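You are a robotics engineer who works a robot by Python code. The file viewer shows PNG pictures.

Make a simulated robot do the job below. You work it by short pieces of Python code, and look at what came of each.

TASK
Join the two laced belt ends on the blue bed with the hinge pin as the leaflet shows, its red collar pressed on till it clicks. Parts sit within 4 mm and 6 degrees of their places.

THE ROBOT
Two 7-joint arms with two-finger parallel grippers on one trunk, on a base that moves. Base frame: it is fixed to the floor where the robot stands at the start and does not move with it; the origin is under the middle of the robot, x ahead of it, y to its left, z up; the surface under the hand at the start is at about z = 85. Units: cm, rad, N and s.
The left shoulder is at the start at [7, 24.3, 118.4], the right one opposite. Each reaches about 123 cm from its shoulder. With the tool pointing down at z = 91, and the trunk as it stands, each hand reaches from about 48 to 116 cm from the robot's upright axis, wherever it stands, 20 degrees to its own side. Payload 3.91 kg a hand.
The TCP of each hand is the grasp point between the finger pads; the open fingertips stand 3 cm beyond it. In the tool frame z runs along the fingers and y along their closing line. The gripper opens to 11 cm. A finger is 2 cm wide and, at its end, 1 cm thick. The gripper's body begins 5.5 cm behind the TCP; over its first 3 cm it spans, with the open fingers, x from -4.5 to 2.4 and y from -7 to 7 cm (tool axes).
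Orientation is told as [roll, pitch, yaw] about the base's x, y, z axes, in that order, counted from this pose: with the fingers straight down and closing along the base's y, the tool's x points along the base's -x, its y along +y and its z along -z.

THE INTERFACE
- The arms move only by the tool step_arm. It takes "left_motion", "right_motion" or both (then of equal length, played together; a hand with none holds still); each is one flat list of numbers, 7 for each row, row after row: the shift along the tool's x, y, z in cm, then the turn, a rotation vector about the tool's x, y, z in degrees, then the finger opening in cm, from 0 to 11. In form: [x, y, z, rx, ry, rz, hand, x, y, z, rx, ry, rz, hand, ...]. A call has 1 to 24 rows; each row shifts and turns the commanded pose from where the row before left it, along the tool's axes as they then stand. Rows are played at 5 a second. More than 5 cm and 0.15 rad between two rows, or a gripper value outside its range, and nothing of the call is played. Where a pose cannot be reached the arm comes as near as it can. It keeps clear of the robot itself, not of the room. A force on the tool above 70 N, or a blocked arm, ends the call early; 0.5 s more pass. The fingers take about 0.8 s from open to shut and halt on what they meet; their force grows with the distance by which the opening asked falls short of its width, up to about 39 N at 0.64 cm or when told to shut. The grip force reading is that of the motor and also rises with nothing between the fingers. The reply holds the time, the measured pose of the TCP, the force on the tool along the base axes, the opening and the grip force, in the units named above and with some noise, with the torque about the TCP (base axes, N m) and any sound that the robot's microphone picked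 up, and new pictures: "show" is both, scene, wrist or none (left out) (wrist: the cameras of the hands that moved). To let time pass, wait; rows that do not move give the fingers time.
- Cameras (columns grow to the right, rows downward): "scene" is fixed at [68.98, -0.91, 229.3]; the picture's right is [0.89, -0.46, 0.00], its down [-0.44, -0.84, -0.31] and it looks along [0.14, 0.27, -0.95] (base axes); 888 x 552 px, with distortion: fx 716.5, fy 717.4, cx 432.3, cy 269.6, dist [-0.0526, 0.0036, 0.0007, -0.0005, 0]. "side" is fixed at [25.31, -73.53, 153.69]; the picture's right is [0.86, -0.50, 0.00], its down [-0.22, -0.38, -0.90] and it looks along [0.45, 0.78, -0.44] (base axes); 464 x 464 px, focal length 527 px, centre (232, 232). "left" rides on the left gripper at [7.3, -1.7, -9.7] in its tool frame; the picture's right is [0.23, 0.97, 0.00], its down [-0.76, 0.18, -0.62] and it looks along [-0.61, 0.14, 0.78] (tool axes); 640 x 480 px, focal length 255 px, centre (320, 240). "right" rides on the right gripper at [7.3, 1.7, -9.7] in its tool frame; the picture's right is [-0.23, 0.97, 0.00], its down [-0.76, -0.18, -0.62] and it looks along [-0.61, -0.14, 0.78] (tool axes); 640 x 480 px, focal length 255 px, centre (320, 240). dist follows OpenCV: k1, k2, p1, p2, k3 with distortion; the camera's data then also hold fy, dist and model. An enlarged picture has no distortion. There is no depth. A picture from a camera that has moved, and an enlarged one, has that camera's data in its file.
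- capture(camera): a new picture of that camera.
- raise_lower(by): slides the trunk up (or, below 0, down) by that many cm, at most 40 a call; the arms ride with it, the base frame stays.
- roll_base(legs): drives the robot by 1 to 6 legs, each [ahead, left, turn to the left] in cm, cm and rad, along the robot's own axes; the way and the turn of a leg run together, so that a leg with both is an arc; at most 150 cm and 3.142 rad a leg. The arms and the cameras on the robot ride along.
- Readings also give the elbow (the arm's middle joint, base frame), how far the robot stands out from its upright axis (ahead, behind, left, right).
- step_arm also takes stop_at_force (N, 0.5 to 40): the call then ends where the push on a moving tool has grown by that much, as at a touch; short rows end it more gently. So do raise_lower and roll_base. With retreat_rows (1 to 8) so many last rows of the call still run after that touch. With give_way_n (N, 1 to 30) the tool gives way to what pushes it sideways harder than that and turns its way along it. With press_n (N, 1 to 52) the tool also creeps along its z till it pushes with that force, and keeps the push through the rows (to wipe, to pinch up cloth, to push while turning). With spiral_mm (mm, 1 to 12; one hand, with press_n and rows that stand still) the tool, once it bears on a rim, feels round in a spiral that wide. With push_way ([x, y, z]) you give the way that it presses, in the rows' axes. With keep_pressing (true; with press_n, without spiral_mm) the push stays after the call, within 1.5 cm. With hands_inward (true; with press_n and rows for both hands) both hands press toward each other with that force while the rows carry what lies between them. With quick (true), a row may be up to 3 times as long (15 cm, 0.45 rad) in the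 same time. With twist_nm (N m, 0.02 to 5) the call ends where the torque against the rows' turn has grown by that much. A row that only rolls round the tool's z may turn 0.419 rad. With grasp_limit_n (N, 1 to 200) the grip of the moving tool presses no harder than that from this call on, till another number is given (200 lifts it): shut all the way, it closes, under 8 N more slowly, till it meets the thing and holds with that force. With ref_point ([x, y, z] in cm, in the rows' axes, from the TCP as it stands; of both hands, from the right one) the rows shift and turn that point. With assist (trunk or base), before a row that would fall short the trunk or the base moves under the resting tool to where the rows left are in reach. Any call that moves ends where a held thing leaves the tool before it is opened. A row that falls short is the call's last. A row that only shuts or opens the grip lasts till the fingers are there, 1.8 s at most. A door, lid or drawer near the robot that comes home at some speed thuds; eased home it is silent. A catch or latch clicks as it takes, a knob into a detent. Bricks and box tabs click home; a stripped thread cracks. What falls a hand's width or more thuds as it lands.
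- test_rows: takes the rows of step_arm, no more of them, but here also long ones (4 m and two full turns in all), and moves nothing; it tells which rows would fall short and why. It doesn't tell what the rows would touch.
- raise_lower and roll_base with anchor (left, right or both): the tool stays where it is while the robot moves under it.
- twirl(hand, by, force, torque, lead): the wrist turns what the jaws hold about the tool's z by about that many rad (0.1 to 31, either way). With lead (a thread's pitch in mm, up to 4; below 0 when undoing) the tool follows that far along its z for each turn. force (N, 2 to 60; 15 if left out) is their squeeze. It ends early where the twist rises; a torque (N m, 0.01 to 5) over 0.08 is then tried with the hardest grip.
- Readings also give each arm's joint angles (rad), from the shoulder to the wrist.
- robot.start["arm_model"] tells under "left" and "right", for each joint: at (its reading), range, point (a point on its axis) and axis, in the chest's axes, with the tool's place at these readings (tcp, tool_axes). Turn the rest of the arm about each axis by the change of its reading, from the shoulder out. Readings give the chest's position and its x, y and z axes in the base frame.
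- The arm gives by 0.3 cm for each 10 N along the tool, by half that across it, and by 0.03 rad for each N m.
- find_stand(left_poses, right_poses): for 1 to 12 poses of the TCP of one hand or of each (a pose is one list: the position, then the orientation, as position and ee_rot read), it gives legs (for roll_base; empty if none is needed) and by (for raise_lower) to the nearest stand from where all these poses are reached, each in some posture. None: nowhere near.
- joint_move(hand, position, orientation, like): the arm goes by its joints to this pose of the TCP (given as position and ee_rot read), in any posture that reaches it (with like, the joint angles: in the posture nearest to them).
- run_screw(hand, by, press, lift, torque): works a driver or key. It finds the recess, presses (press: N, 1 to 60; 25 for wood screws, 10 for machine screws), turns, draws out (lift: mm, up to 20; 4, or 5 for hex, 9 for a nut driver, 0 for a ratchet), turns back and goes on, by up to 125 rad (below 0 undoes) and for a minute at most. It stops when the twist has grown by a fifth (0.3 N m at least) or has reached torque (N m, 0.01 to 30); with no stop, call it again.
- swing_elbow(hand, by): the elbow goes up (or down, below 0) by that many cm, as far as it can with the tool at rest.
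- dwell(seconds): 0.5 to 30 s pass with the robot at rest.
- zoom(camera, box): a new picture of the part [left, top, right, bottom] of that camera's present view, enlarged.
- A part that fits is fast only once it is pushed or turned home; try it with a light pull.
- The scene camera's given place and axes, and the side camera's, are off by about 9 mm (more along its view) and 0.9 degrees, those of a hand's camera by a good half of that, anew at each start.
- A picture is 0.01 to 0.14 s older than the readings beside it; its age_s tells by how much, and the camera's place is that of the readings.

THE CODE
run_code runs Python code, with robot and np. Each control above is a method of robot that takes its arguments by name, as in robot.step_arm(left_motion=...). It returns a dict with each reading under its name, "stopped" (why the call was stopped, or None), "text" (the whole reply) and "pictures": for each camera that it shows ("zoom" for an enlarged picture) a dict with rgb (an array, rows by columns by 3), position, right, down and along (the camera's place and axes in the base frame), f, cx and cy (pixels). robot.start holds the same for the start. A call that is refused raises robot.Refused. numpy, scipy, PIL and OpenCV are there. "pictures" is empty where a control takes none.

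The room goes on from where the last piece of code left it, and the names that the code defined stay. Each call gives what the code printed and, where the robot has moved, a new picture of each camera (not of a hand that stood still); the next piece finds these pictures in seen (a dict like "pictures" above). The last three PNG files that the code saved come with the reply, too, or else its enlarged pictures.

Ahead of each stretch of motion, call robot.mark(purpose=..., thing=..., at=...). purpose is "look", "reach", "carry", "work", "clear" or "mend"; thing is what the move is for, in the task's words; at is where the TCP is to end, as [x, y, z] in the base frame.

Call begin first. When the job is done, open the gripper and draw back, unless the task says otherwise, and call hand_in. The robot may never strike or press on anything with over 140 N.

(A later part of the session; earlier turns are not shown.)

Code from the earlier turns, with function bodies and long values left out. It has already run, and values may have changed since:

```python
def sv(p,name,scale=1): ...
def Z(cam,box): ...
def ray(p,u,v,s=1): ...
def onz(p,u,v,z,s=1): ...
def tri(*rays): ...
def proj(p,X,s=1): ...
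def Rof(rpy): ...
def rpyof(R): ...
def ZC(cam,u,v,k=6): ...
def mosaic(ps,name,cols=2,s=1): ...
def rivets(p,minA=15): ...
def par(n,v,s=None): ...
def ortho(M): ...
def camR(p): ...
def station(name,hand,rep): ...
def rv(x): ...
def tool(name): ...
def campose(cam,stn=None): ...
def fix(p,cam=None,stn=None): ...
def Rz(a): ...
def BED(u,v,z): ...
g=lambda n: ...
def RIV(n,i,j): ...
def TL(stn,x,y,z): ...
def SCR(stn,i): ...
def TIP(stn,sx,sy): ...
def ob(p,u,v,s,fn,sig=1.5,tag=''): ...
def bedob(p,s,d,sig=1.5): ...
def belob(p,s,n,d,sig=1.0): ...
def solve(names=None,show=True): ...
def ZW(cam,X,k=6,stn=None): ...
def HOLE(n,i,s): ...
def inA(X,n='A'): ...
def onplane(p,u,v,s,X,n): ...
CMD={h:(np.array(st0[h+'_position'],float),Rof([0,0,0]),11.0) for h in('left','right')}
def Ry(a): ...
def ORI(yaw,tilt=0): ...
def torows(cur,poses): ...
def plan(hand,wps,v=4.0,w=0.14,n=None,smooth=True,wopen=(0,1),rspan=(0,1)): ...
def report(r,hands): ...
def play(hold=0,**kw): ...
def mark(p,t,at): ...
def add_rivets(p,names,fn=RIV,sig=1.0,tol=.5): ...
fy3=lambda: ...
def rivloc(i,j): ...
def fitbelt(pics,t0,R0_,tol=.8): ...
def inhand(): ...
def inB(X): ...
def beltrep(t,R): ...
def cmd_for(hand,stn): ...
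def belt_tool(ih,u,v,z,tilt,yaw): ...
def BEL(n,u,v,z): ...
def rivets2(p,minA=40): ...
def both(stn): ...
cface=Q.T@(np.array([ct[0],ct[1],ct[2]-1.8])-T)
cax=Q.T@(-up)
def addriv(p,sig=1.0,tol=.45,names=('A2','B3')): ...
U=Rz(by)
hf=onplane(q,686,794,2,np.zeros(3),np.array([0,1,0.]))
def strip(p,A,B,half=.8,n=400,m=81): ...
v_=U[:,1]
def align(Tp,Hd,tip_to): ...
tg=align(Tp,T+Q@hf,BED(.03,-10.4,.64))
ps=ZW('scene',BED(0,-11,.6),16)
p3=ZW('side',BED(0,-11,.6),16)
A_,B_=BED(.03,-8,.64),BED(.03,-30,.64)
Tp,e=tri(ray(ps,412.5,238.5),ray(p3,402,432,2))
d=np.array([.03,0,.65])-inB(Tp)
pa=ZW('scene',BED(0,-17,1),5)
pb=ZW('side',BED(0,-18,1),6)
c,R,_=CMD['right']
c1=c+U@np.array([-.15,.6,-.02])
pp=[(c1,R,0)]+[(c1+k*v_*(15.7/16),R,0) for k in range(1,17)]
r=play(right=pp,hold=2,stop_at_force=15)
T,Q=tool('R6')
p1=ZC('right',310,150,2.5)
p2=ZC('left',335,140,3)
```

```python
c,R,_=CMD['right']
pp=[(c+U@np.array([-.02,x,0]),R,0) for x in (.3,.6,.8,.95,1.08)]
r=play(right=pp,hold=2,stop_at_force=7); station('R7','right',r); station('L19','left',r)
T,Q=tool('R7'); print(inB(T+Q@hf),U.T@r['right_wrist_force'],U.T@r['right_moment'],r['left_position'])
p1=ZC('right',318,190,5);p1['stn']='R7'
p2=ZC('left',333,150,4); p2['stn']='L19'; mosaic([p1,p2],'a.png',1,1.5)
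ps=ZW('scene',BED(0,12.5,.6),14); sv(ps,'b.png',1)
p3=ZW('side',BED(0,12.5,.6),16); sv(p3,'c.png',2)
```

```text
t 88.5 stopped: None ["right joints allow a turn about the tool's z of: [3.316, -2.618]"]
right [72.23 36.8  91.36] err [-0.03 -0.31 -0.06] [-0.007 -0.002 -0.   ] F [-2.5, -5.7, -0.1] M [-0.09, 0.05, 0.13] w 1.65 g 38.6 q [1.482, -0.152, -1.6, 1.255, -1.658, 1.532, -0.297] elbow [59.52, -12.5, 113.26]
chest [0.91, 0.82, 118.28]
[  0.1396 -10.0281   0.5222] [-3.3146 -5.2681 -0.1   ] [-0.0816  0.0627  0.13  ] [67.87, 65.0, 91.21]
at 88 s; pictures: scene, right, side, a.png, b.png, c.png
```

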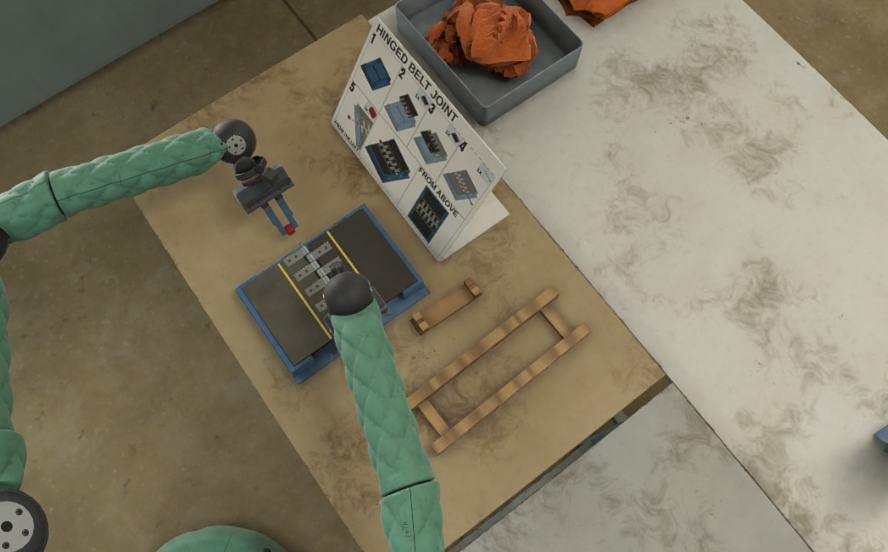

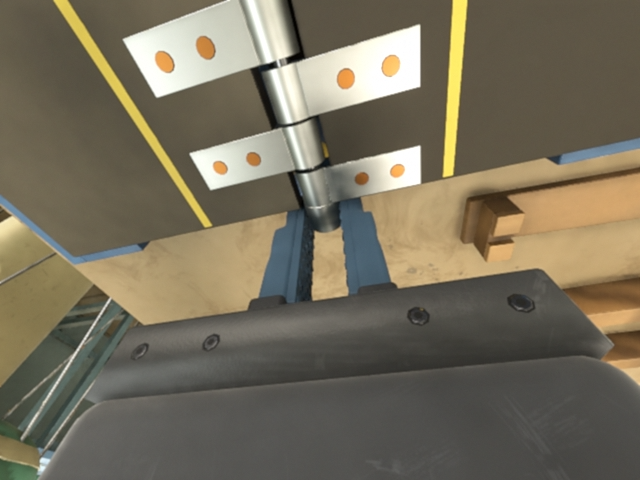

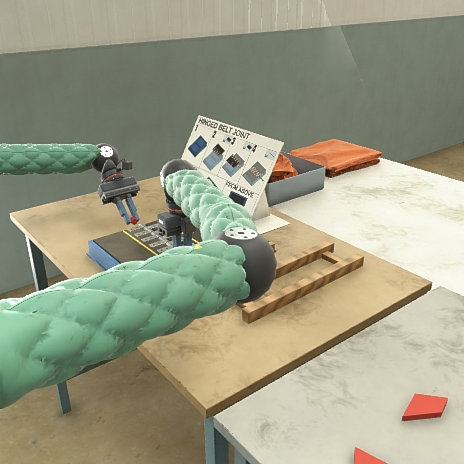

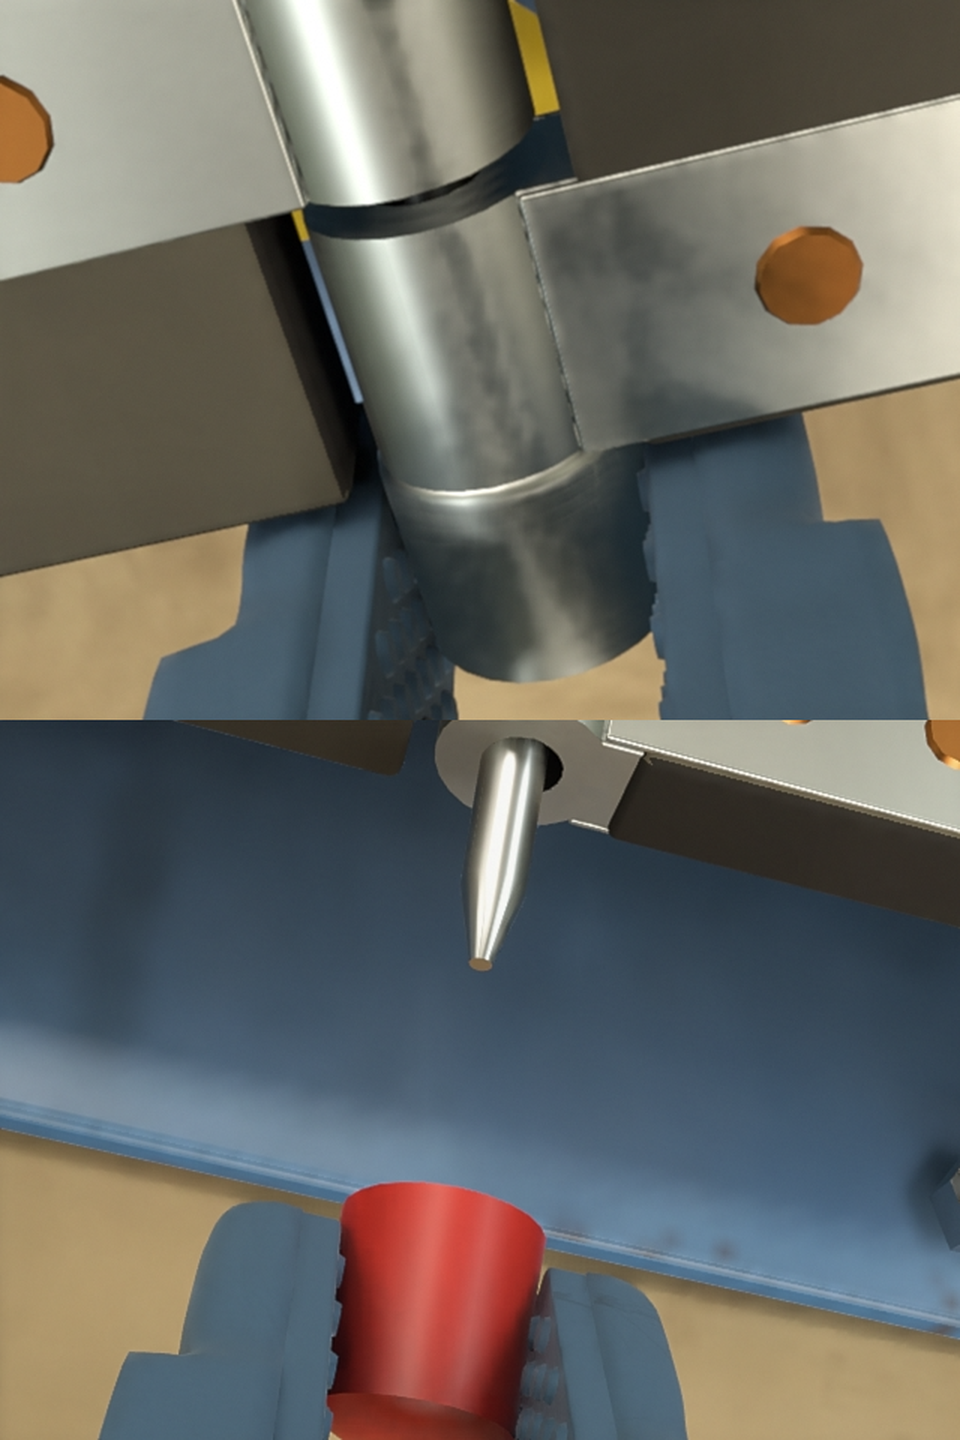

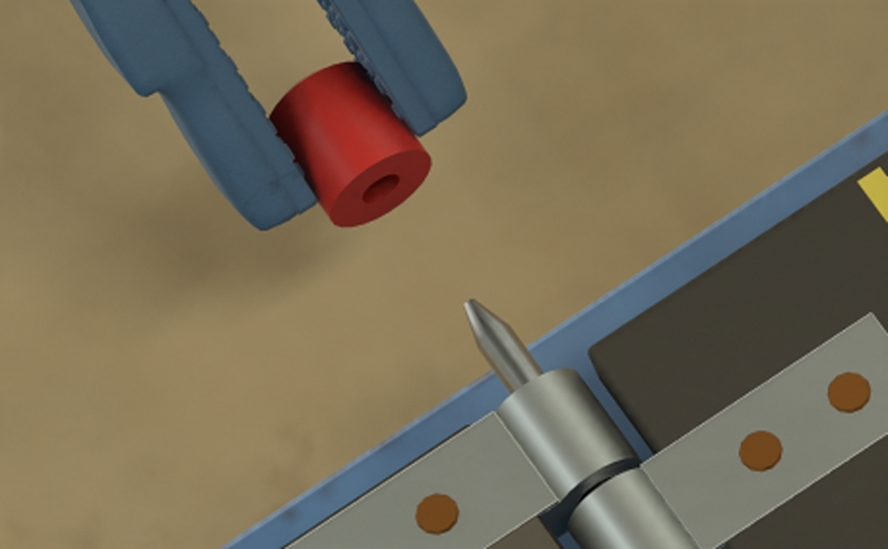

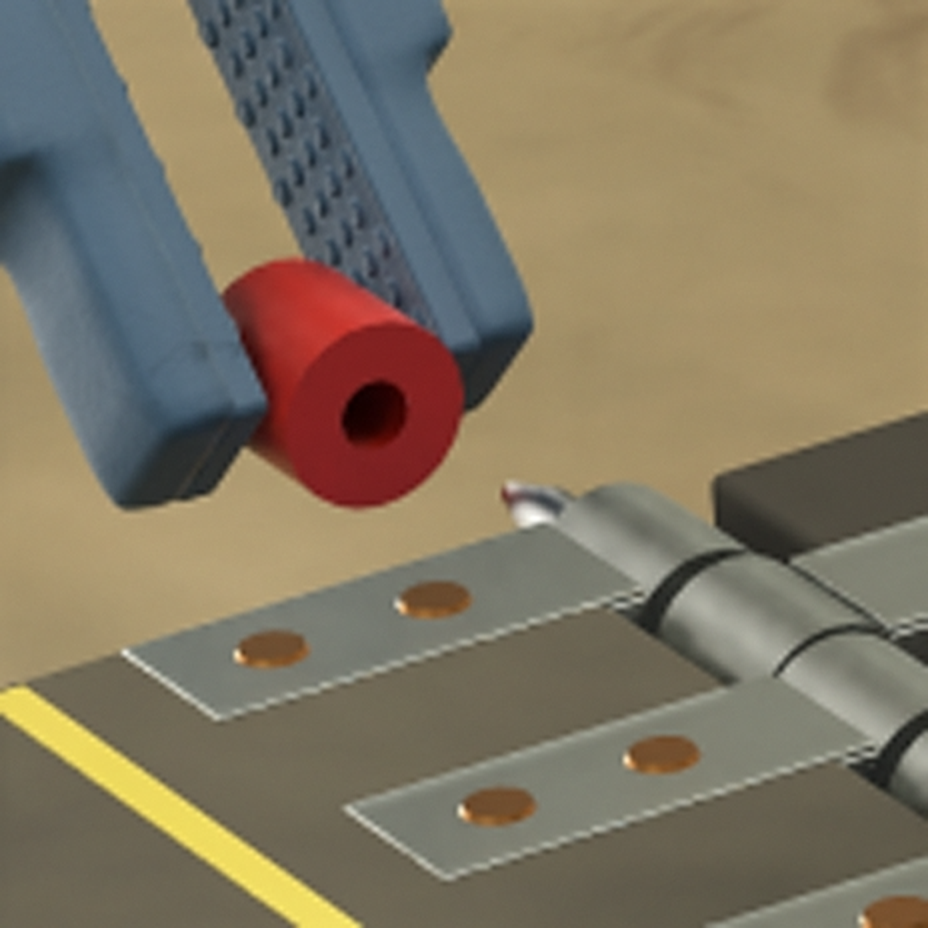

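```python
C,e=tri(ray(ps,381,188.5),ray(p3,374.5,413,2)); print('collar',inB(C),e)
Tp,e=tri(ray(ps,470,303),ray(p3,512,492,2)); print('tip',inB(Tp),e)
Tp2,e=tri(ray(ps,470,303),ray(p3,512,492,2),ray(fix(p2),480.5,964-720,1.5)); print('tip3',inB(Tp2),e)
T,Q=tool('L19'); print('axis',U.T@Q@cax,'face by reading',inB(T+Q@cface))
c,R,_=CMD['left']; dR=rv(np.cross(Q@cax,-v_))
tgt=(Tp+.35*v_)+dR@(c-C)
mark('carry','red collar',tgt)
r=play(left=plan('left',[(tgt,dR@R)],v=.7),hold=2); station('L20','left',r)
ps=ZW('scene',BED(0,12.5,.6),14); sv(ps,'b.png',1)
p3=ZW('side',BED(0,12.5,.6),16); sv(p3,'c.png',2)
p2=ZC('left',328,175,5); p2['stn']='L20'; sv(p2,'a.png',1.5)
```

```text
collar [-0.0285 14.2137  0.6554] [0.003924261195827016, 0.003924261195781837]
tip [ 0.0503 11.8014  0.7073] [0.005302969588173291, 0.005302969588156161]
tip3 [ 0.0525 11.8554  0.6558] [0.02637035101981363, 0.03765746109808211, 0.04005481970360457]
axis [-0.0055 -1.      0.0002] face by reading [-0.0397 14.1965  0.6704]
t 89.9 stopped: None ["left joints allow a turn about the tool's z of: [4.712, -1.396]"]
left [68.31 62.79 90.9 ] err [ 0.02  0.03 -0.38] [-0.001  0.003  0.   ] F [0.4, 0.0, 0.3] M [0.01, -0.01, 0.02] w 1.64 g 38.4 q [0.684, 1.421, -0.805, 1.576, 2.234, -1.3, 1.677] elbow [15.74, 77.21, 111.74]
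chest [0.91, 0.81, 118.28]
at 90 s; pictures: scene, left, side, b.png, c.png, a.png
```

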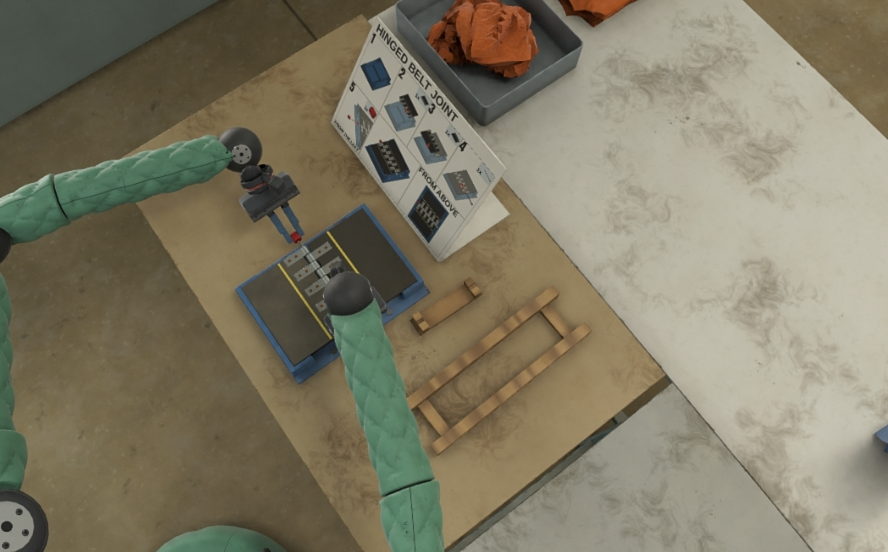

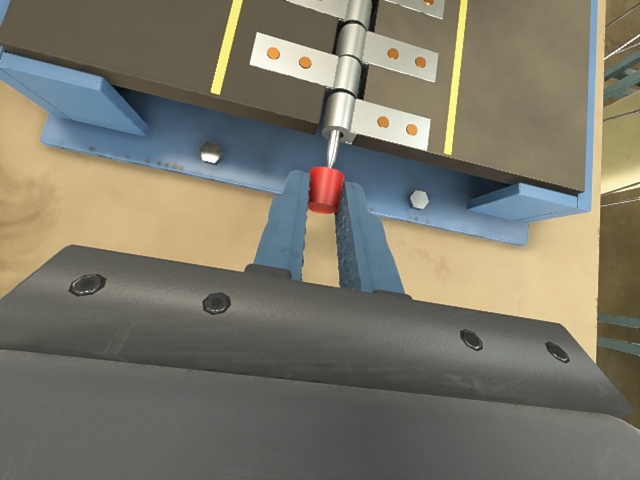

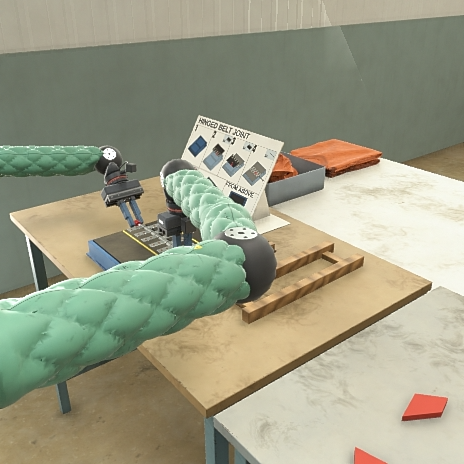

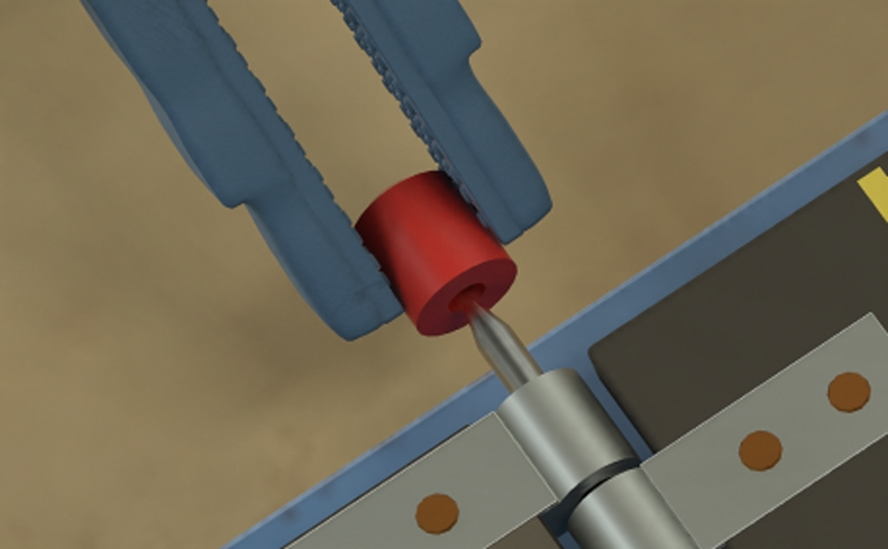

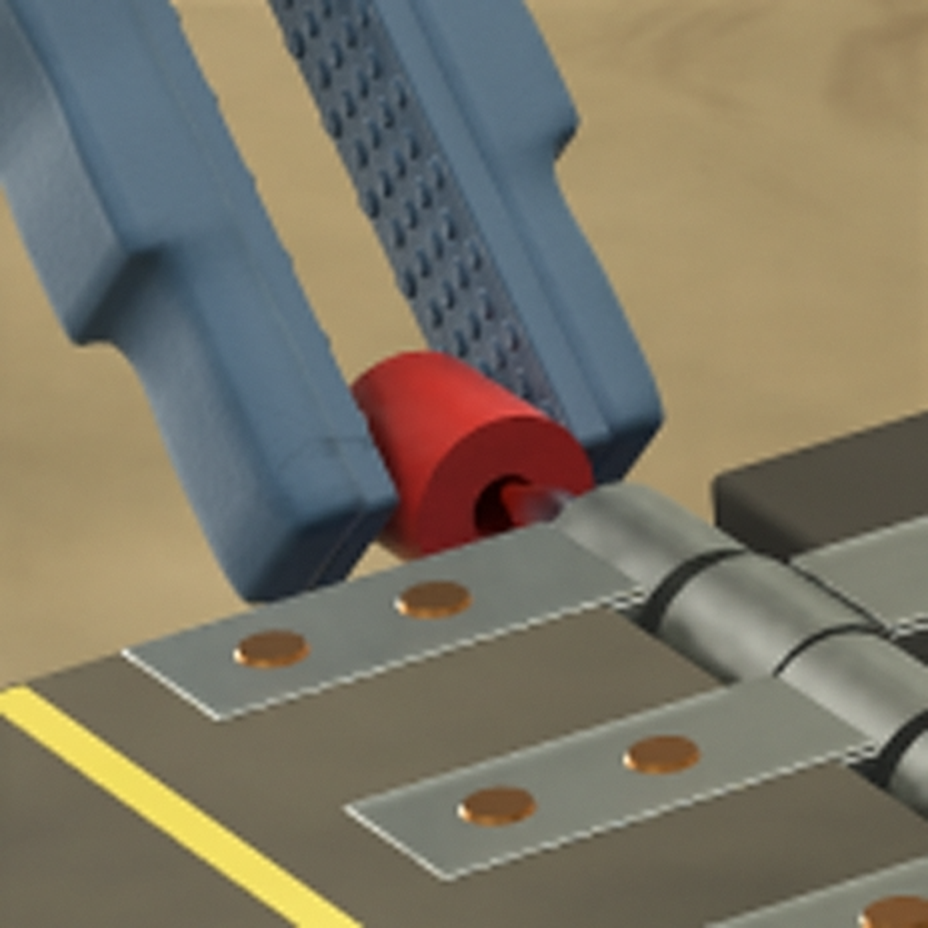

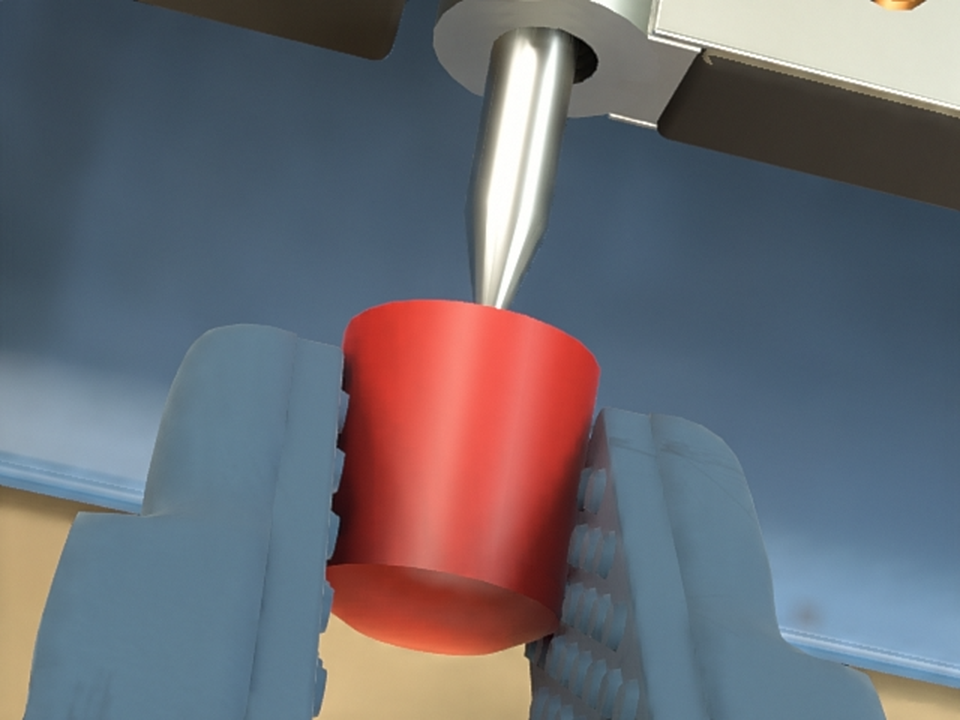

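```python
C,e=tri(ray(ps,466.5,297.5),ray(p3,507,507,2)); print('collar',inB(C),e)
d=np.array([.05,0,.66])-inB(C); d[1]=0; print(d)
c,R,_=CMD['left']; c1=c+U@d
mark('work','red collar',c1-2*v_)
pp=[(c1,R,0),(c1-.1*v_,R,0)]+[(c1-x*v_,R,0) for x in (.3,.55,.8,1.05)]
r=play(left=pp,hold=2,stop_at_force=12); station('L21','left',r)
def rep2(r):
    for h in('left','right'): print(h,inB(r[h+'_position']),'F',U.T@r[h+'_wrist_force'],'M',U.T@r[h+'_moment'],r[h+'_width'])
    print('face',inB(np.array(r['left_position'])+Rof(r['left_ee_rot'])@cface),'head',inB(np.array(r['right_position'])+Rof(r['right_ee_rot'])@hf))
rep2(r)
def pics():
    global ps,p3,p2,p1
    ps=ZW('scene',BED(0,11,.6),14); sv(ps,'b.png',1)
    p3=ZW('side',BED(0,11,.6),16); sv(p3,'c.png',2)
    p2=ZC('left',328,175,5); p1=ZC('right',318,195,5); mosaic([p2,p1],'a.png')
pics()
```

```text
collar [ 0.0781 12.0022  0.4794] [0.014493282577570526, 0.014493282577579255]
[-0.0281  0.      0.1806]
t 91.7 stopped: None ["left joints allow a turn about the tool's z of: [4.712, -1.222]"]
left [68.4  61.59 91.22] err [-0.02 -0.12 -0.24] [-0.001  0.003  0.   ] F [1.2, -0.7, 0.2] M [-0.03, -0.01, 0.02] w 1.64 g 39.0 q [0.684, 1.421, -0.803, 1.599, 2.227, -1.286, 1.696] elbow [15.75, 77.09, 111.66]
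chest [0.92, 0.81, 118.28]
left [ 0.0034 13.8905  2.2309] F [ 1.0834 -0.8696  0.2   ] M [-0.0311 -0.0055  0.02  ] 1.64
right [  0.1406 -11.1849   2.3709] F [-3.5079 -4.5315  0.1   ] M [-0.1128  0.0573  0.22  ] 1.65
face [ 0.0149 10.744   0.6836] head [  0.1491 -10.0178   0.5233]
at 92 s; pictures: scene, left, side, b.png, c.png, a.png
```

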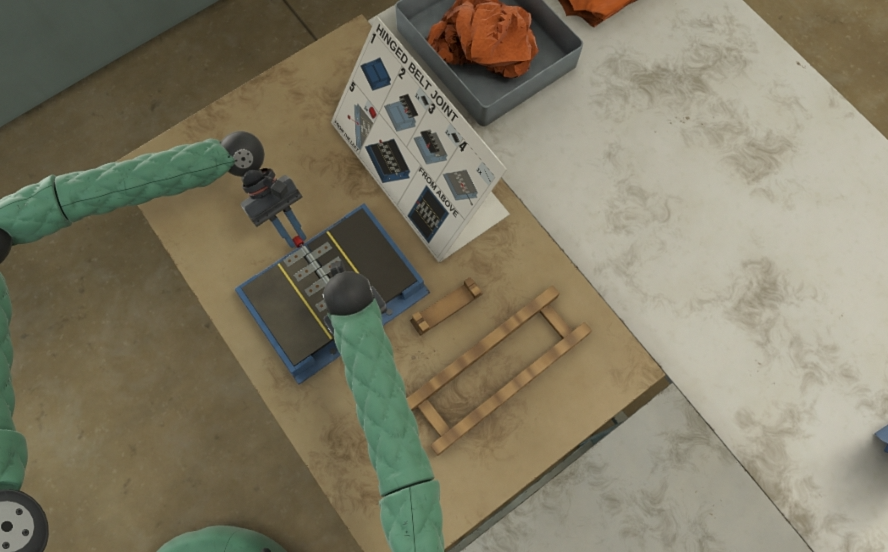

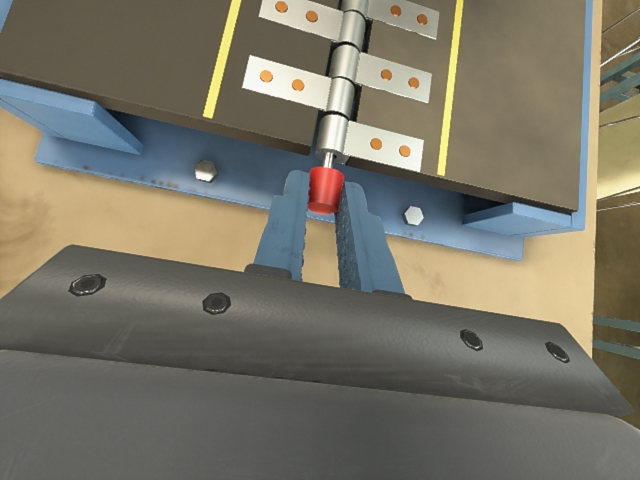

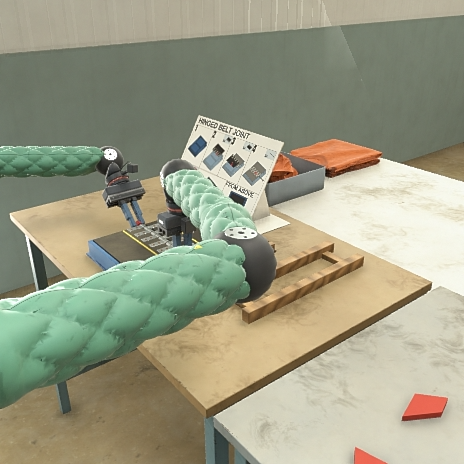

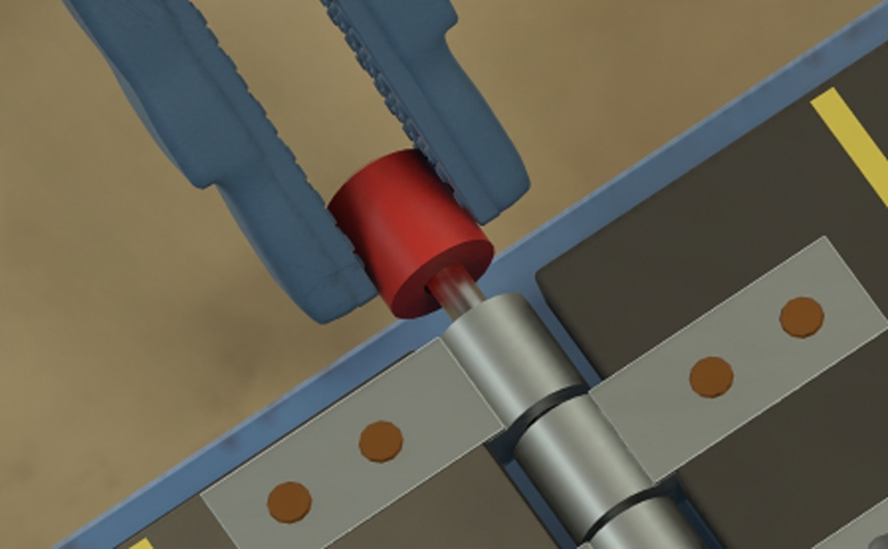

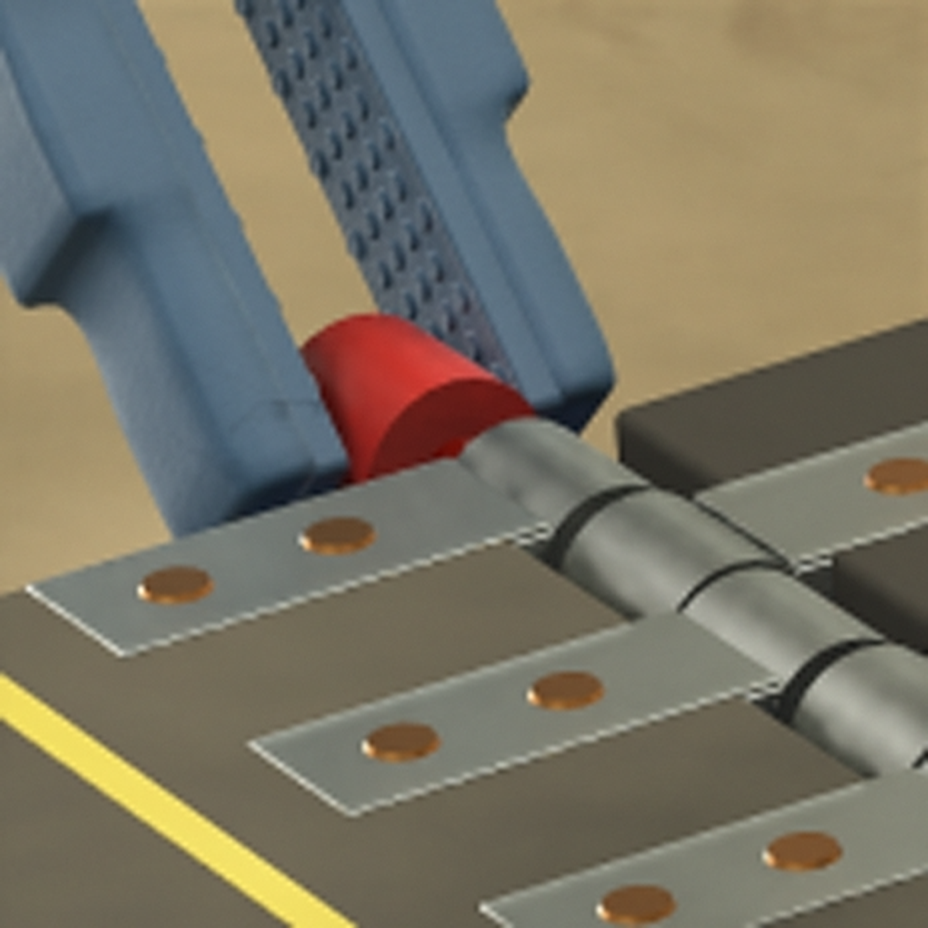

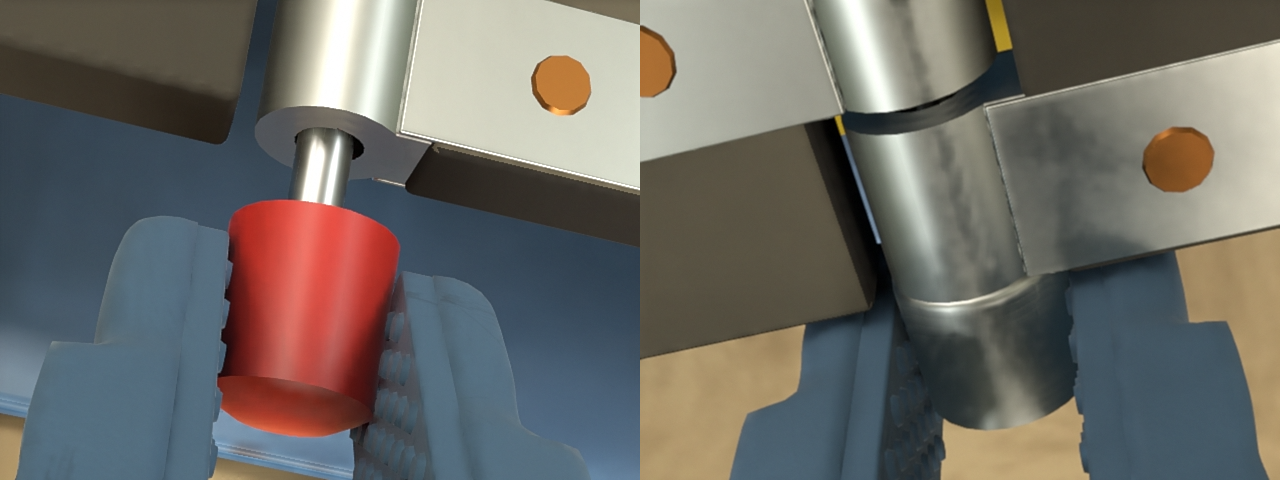

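```python
c,R,_=CMD['left']
pp=[(c-x*v_,R,0) for x in (.15,.3,.45,.6,.75,.9)]
r=play(left=pp,hold=2,stop_at_force=28); rep2(r); pics()
```

```text
t 93.5 stopped: None ["left joints allow a turn about the tool's z of: [4.887, -1.222]"]
left [68.45 61.02 91.36] err [-0.1  0.2 -0.1] [0.004 0.004 0.001] F [-0.6, 8.3, -0.9] M [0.11, 0.04, 0.0] w 1.64 g 39.7 q [0.689, 1.415, -0.801, 1.607, 2.215, -1.283, 1.716] elbow [15.91, 77.2, 111.53]
chest [0.88, 0.7, 118.28]
left [-0.0313 13.3194  2.3709] F [ 0.6327  8.2976 -0.9   ] M [0.1147 0.0233 0.    ] 1.64
right [  0.149  -11.1963   2.3709] F [-2.7155 -6.6721  0.7   ] M [-0.0435  0.0469  0.19  ] 1.65
face [-0.0167 10.1807  0.8079] head [  0.1576 -10.0273   0.5245]
at 94 s; pictures: scene, left, side, b.png, c.png, a.png
```

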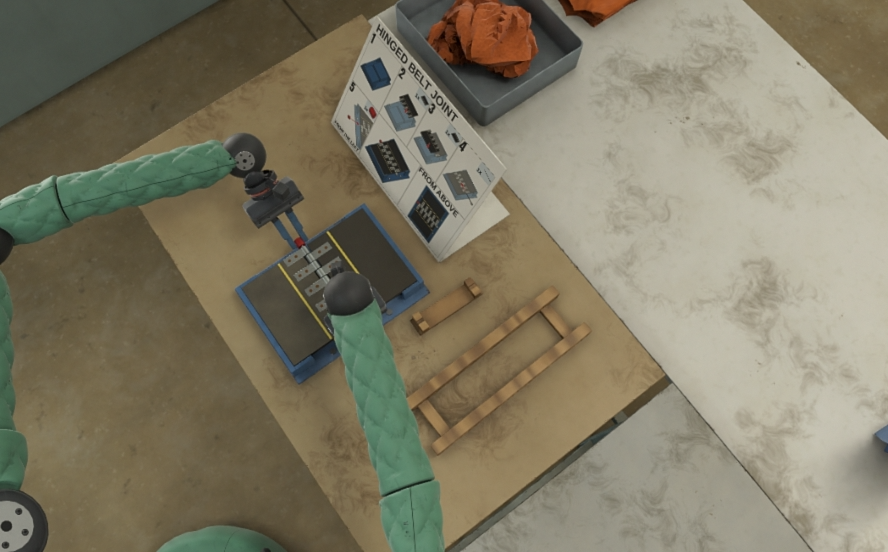

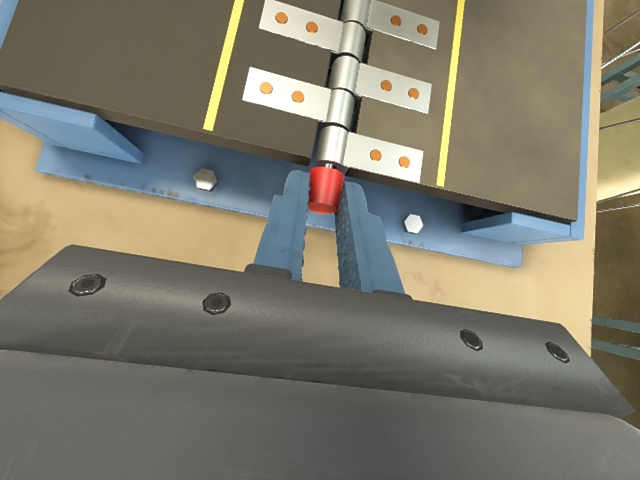

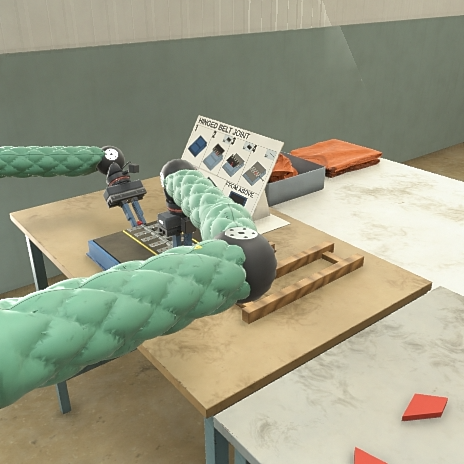

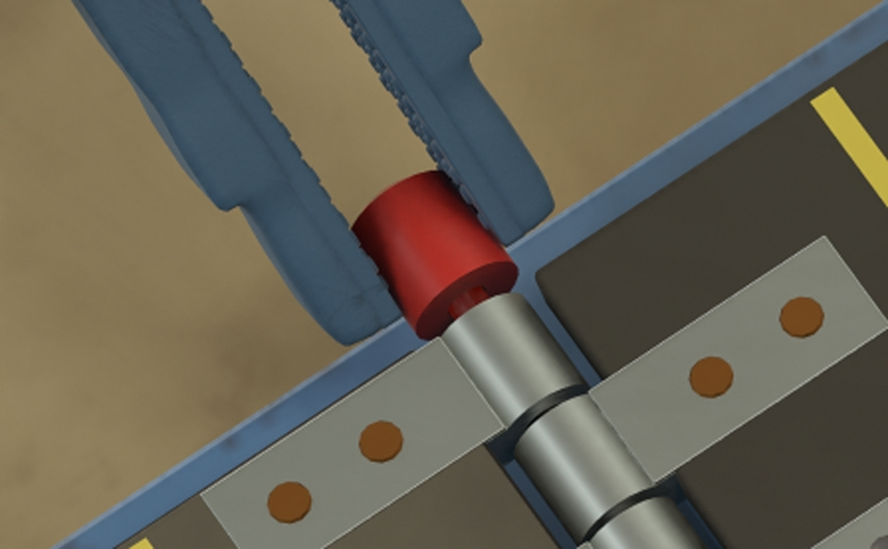

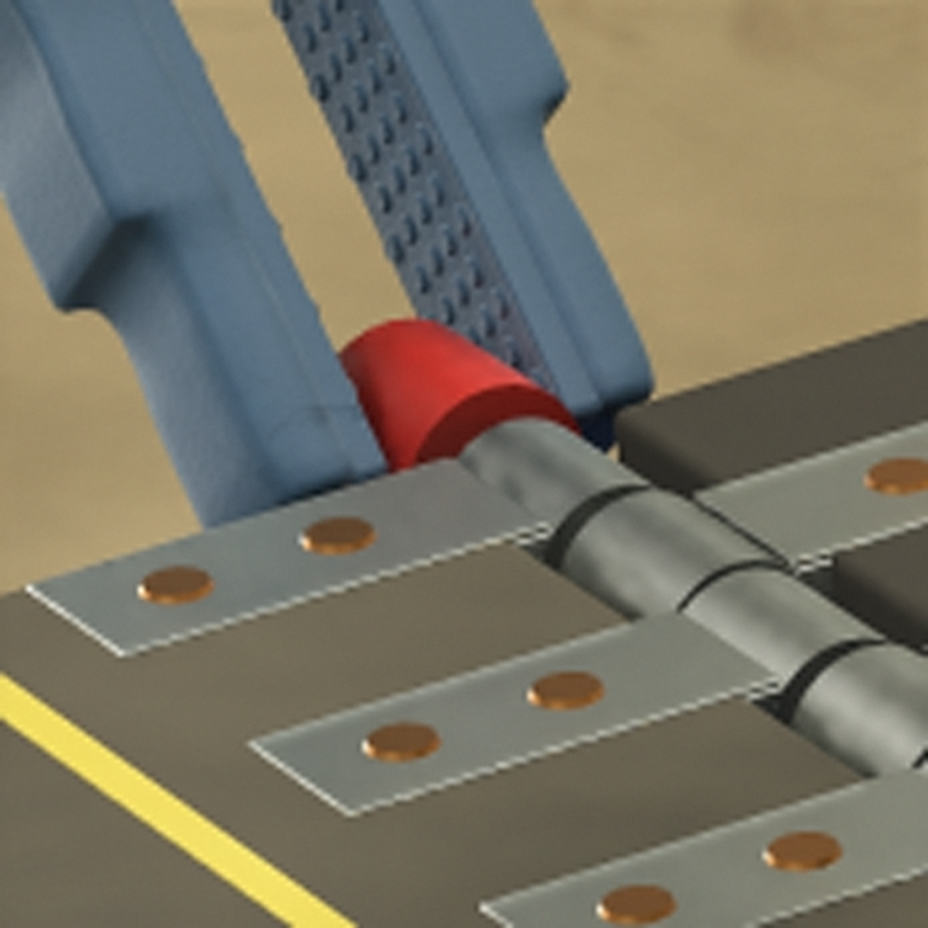

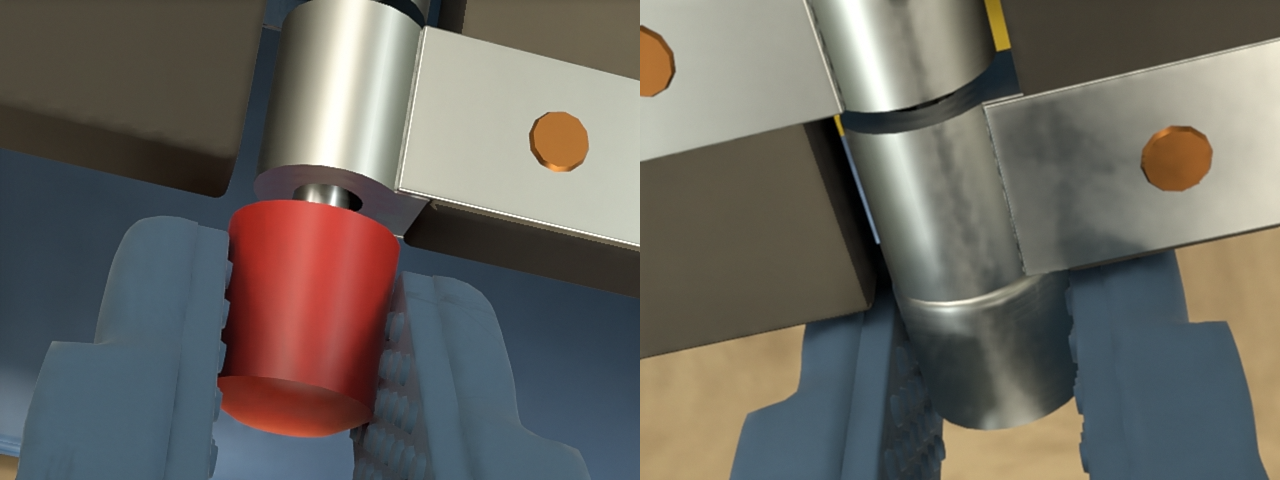

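```python
c,R,_=CMD['left']; c2,R2,_=CMD['right']
fs=np.linspace(.2,1,5)
r=play(left=[(c+U@np.array([0,-.5,-.1])*f,R,0) for f in fs],right=[(c2+U@np.array([-.04,.28,0])*f,R2,0) for f in fs],hold=2,stop_at_force=25); rep2(r); pics()
```

```text
t 95.1 stopped: None ["left joints allow a turn about the tool's z of: [4.887, -1.222]", "right joints allow a turn about the tool's z of: [3.316, -2.618]", 'heard: snap']
left [68.44 60.95 91.32] err [-0.19  0.62 -0.04] [ 0.012  0.004 -0.001] F [-2.3, 16.7, -0.2] M [0.24, -0.01, -0.06] w 1.64 g 38.9 q [0.689, 1.415, -0.801, 1.611, 2.208, -1.283, 1.719] elbow [15.91, 77.2, 111.53]
right [72.27 36.79 91.36] err [ 0.09 -0.59 -0.06] [-0.013  0.001 -0.   ] F [-2.6, -15.7, 0.9] M [-0.23, 0.03, 0.21] w 1.65 g 39.2 q [1.484, -0.154, -1.6, 1.253, -1.656, 1.536, -0.3] elbow [59.53, -12.07, 113.83]
chest [0.85, 0.69, 118.28]
left [-0.0515 13.2516  2.3309] F [ 0.1923 16.8565 -0.2   ] M [ 0.2359 -0.0453 -0.06  ] 1.64
right [  0.1673 -11.2091   2.3709] F [ -4.8908 -15.1436   0.9   ] M [-0.223   0.0636  0.21  ] 1.65
face [-0.043  10.1255  0.7428] head [  0.1721 -10.0531   0.5164]
at 95 s; pictures: scene, side, b.png, c.png, a.png
```

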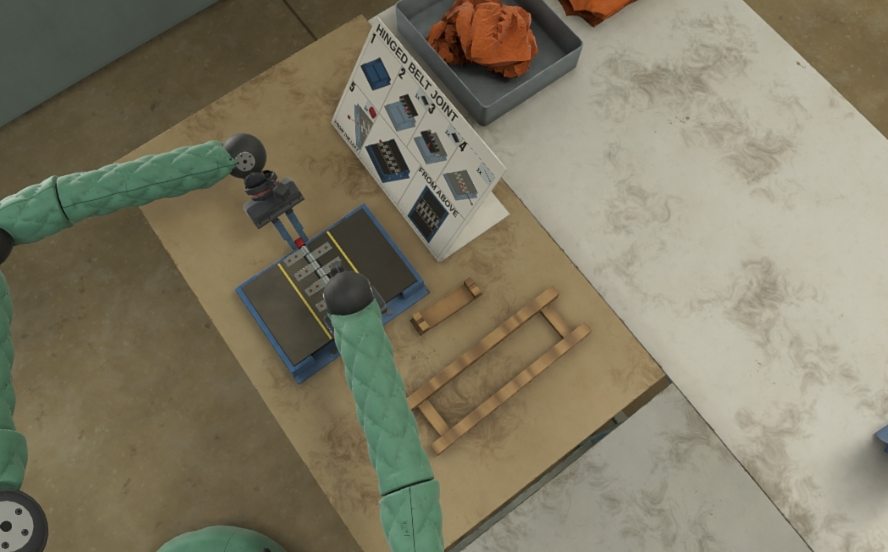

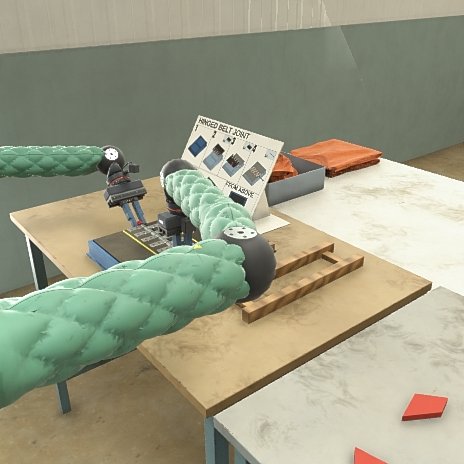

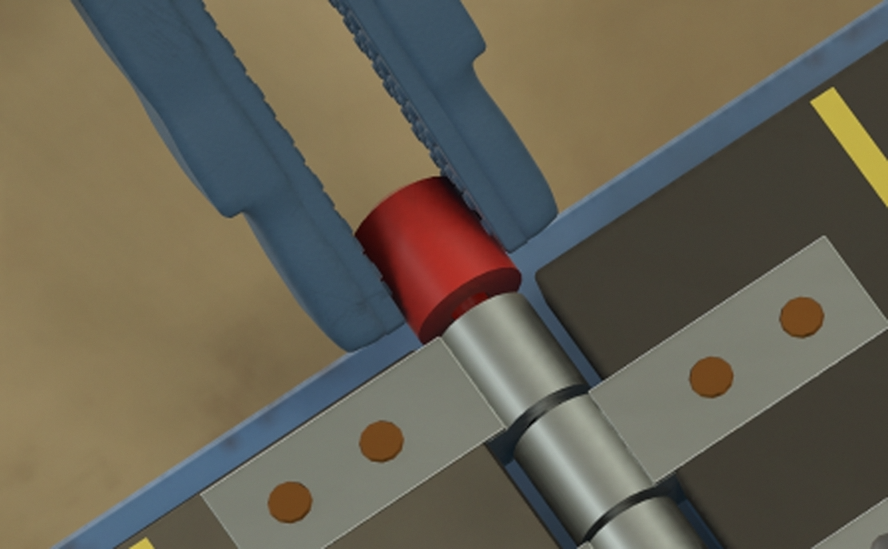

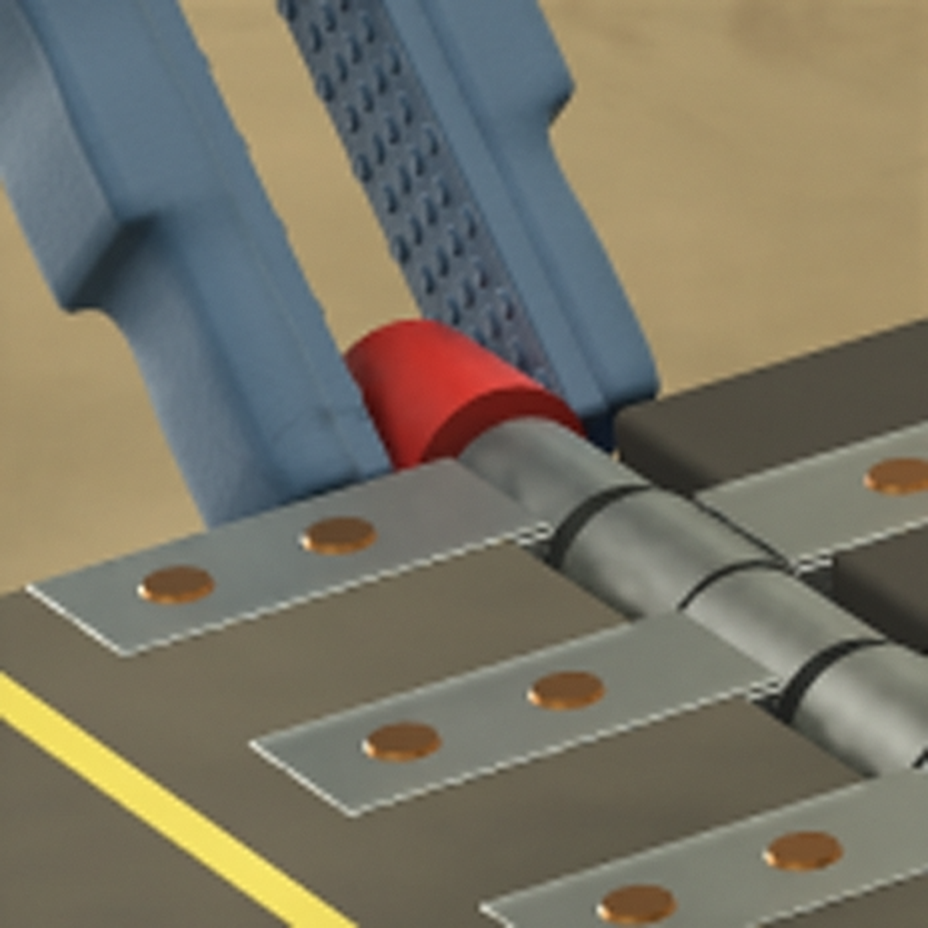

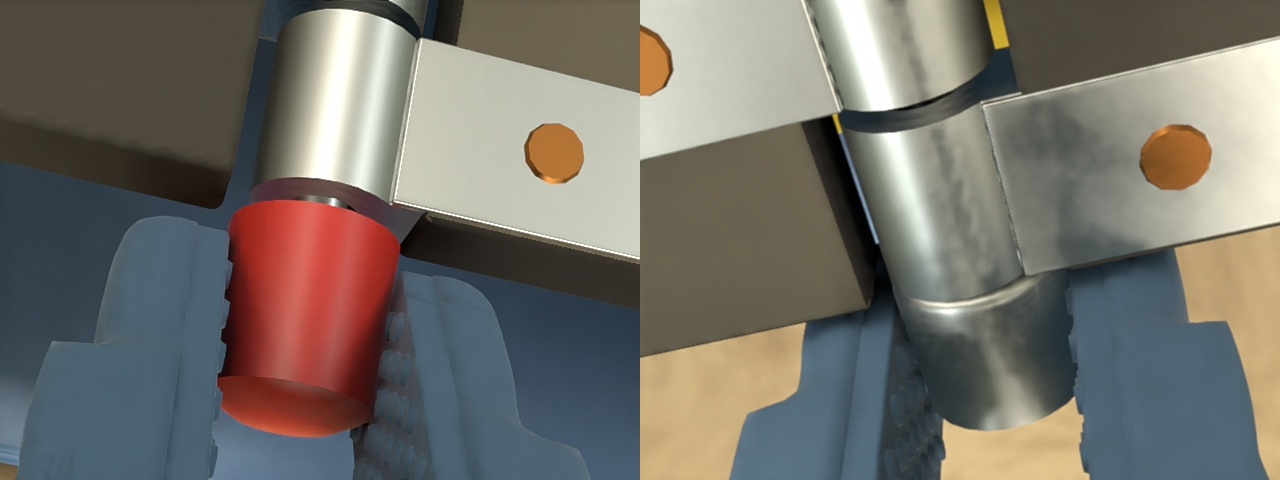

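```python
def apart(a,b,n=3):
    c,R,_=CMD['left']; c2,R2,_=CMD['right']; fs=np.linspace(1/n,1,n)
    r=play(left=[(c+a*v_*f,R,0) for f in fs],right=[(c2-b*v_*f,R2,0) for f in fs],hold=2); rep2(r); return r
mark('work','red collar',CMD['left'][0]+.9*v_)
r=apart(.72,.48,5)
fl=(U.T@r['left_wrist_force'])[1]
if fl>-3:
    x=min(.35,(fl+4.5)*.055); r=apart(x*.6,x*.4,2)
pics()
```

```text
t 96.6 stopped: None ["left joints allow a turn about the tool's z of: [4.887, -1.222]", "right joints allow a turn about the tool's z of: [3.316, -2.618]"]
left [68.53 60.94 91.29] err [ 0.01 -0.1  -0.07] [-0.001  0.004 -0.006] F [-0.3, -1.2, -0.4] M [0.05, 0.02, -0.09] w 1.64 g 38.9 q [0.686, 1.414, -0.799, 1.607, 2.22, -1.285, 1.709] elbow [15.93, 77.34, 111.34]
right [72.2  36.76 91.32] err [-0.05 -0.15 -0.1 ] [-0.006  0.001 -0.002] F [0.5, 2.2, -0.8] M [-0.06, -0.01, 0.03] w 1.65 g 39.0 q [1.482, -0.15, -1.599, 1.26, -1.656, 1.531, -0.295] elbow [59.72, -12.34, 113.28]
chest [0.93, 0.69, 118.28]
left [ 0.036  13.2284  2.3009] F [-0.474  -1.1425 -0.4   ] M [ 0.0524  0.0124 -0.09  ] 1.64
right [  0.0936 -11.2284   2.3309] F [ 0.8195  2.102  -0.8   ] M [-0.0608 -0.001   0.03  ] 1.65
face [ 0.0284 10.0819  0.7536] head [  0.1027 -10.0595   0.4845]
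t 97.5 stopped: None ["left joints allow a turn about the tool's z of: [4.712, -1.222]", "right joints allow a turn about the tool's z of: [3.316, -2.618]"]
left [68.54 60.92 91.26] err [ 0.04 -0.23 -0.1 ] [-0.001  0.004 -0.006] F [0.1, -5.2, 1.3] M [-0.06, -0.01, -0.14] w 1.64 g 39.3 q [0.684, 1.412, -0.799, 1.606, 2.222, -1.286, 1.707] elbow [15.93, 77.34, 111.34]
right [72.15 36.73 91.34] err [-0.11 -0.11 -0.08] [-0.001  0.    -0.   ] F [0.7, 5.8, -0.8] M [-0.03, -0.03, 0.02] w 1.65 g 39.2 q [1.482, -0.147, -1.599, 1.265, -1.656, 1.529, -0.293] elbow [59.77, -12.34, 113.78]
chest [0.93, 0.7, 118.28]
left [ 0.0429 13.2072  2.2709] F [-0.6693 -5.1577  1.3   ] M [-0.0608 -0.001  -0.14  ] 1.64
right [  0.0397 -11.2507   2.3509] F [ 1.5492  5.633  -0.8   ] M [-0.0341 -0.0252  0.02  ] 1.65
face [ 0.0354 10.0607  0.7236] head [  0.0484 -10.0744   0.5092]
at 98 s; pictures: scene, side, b.png, c.png, a.png
```

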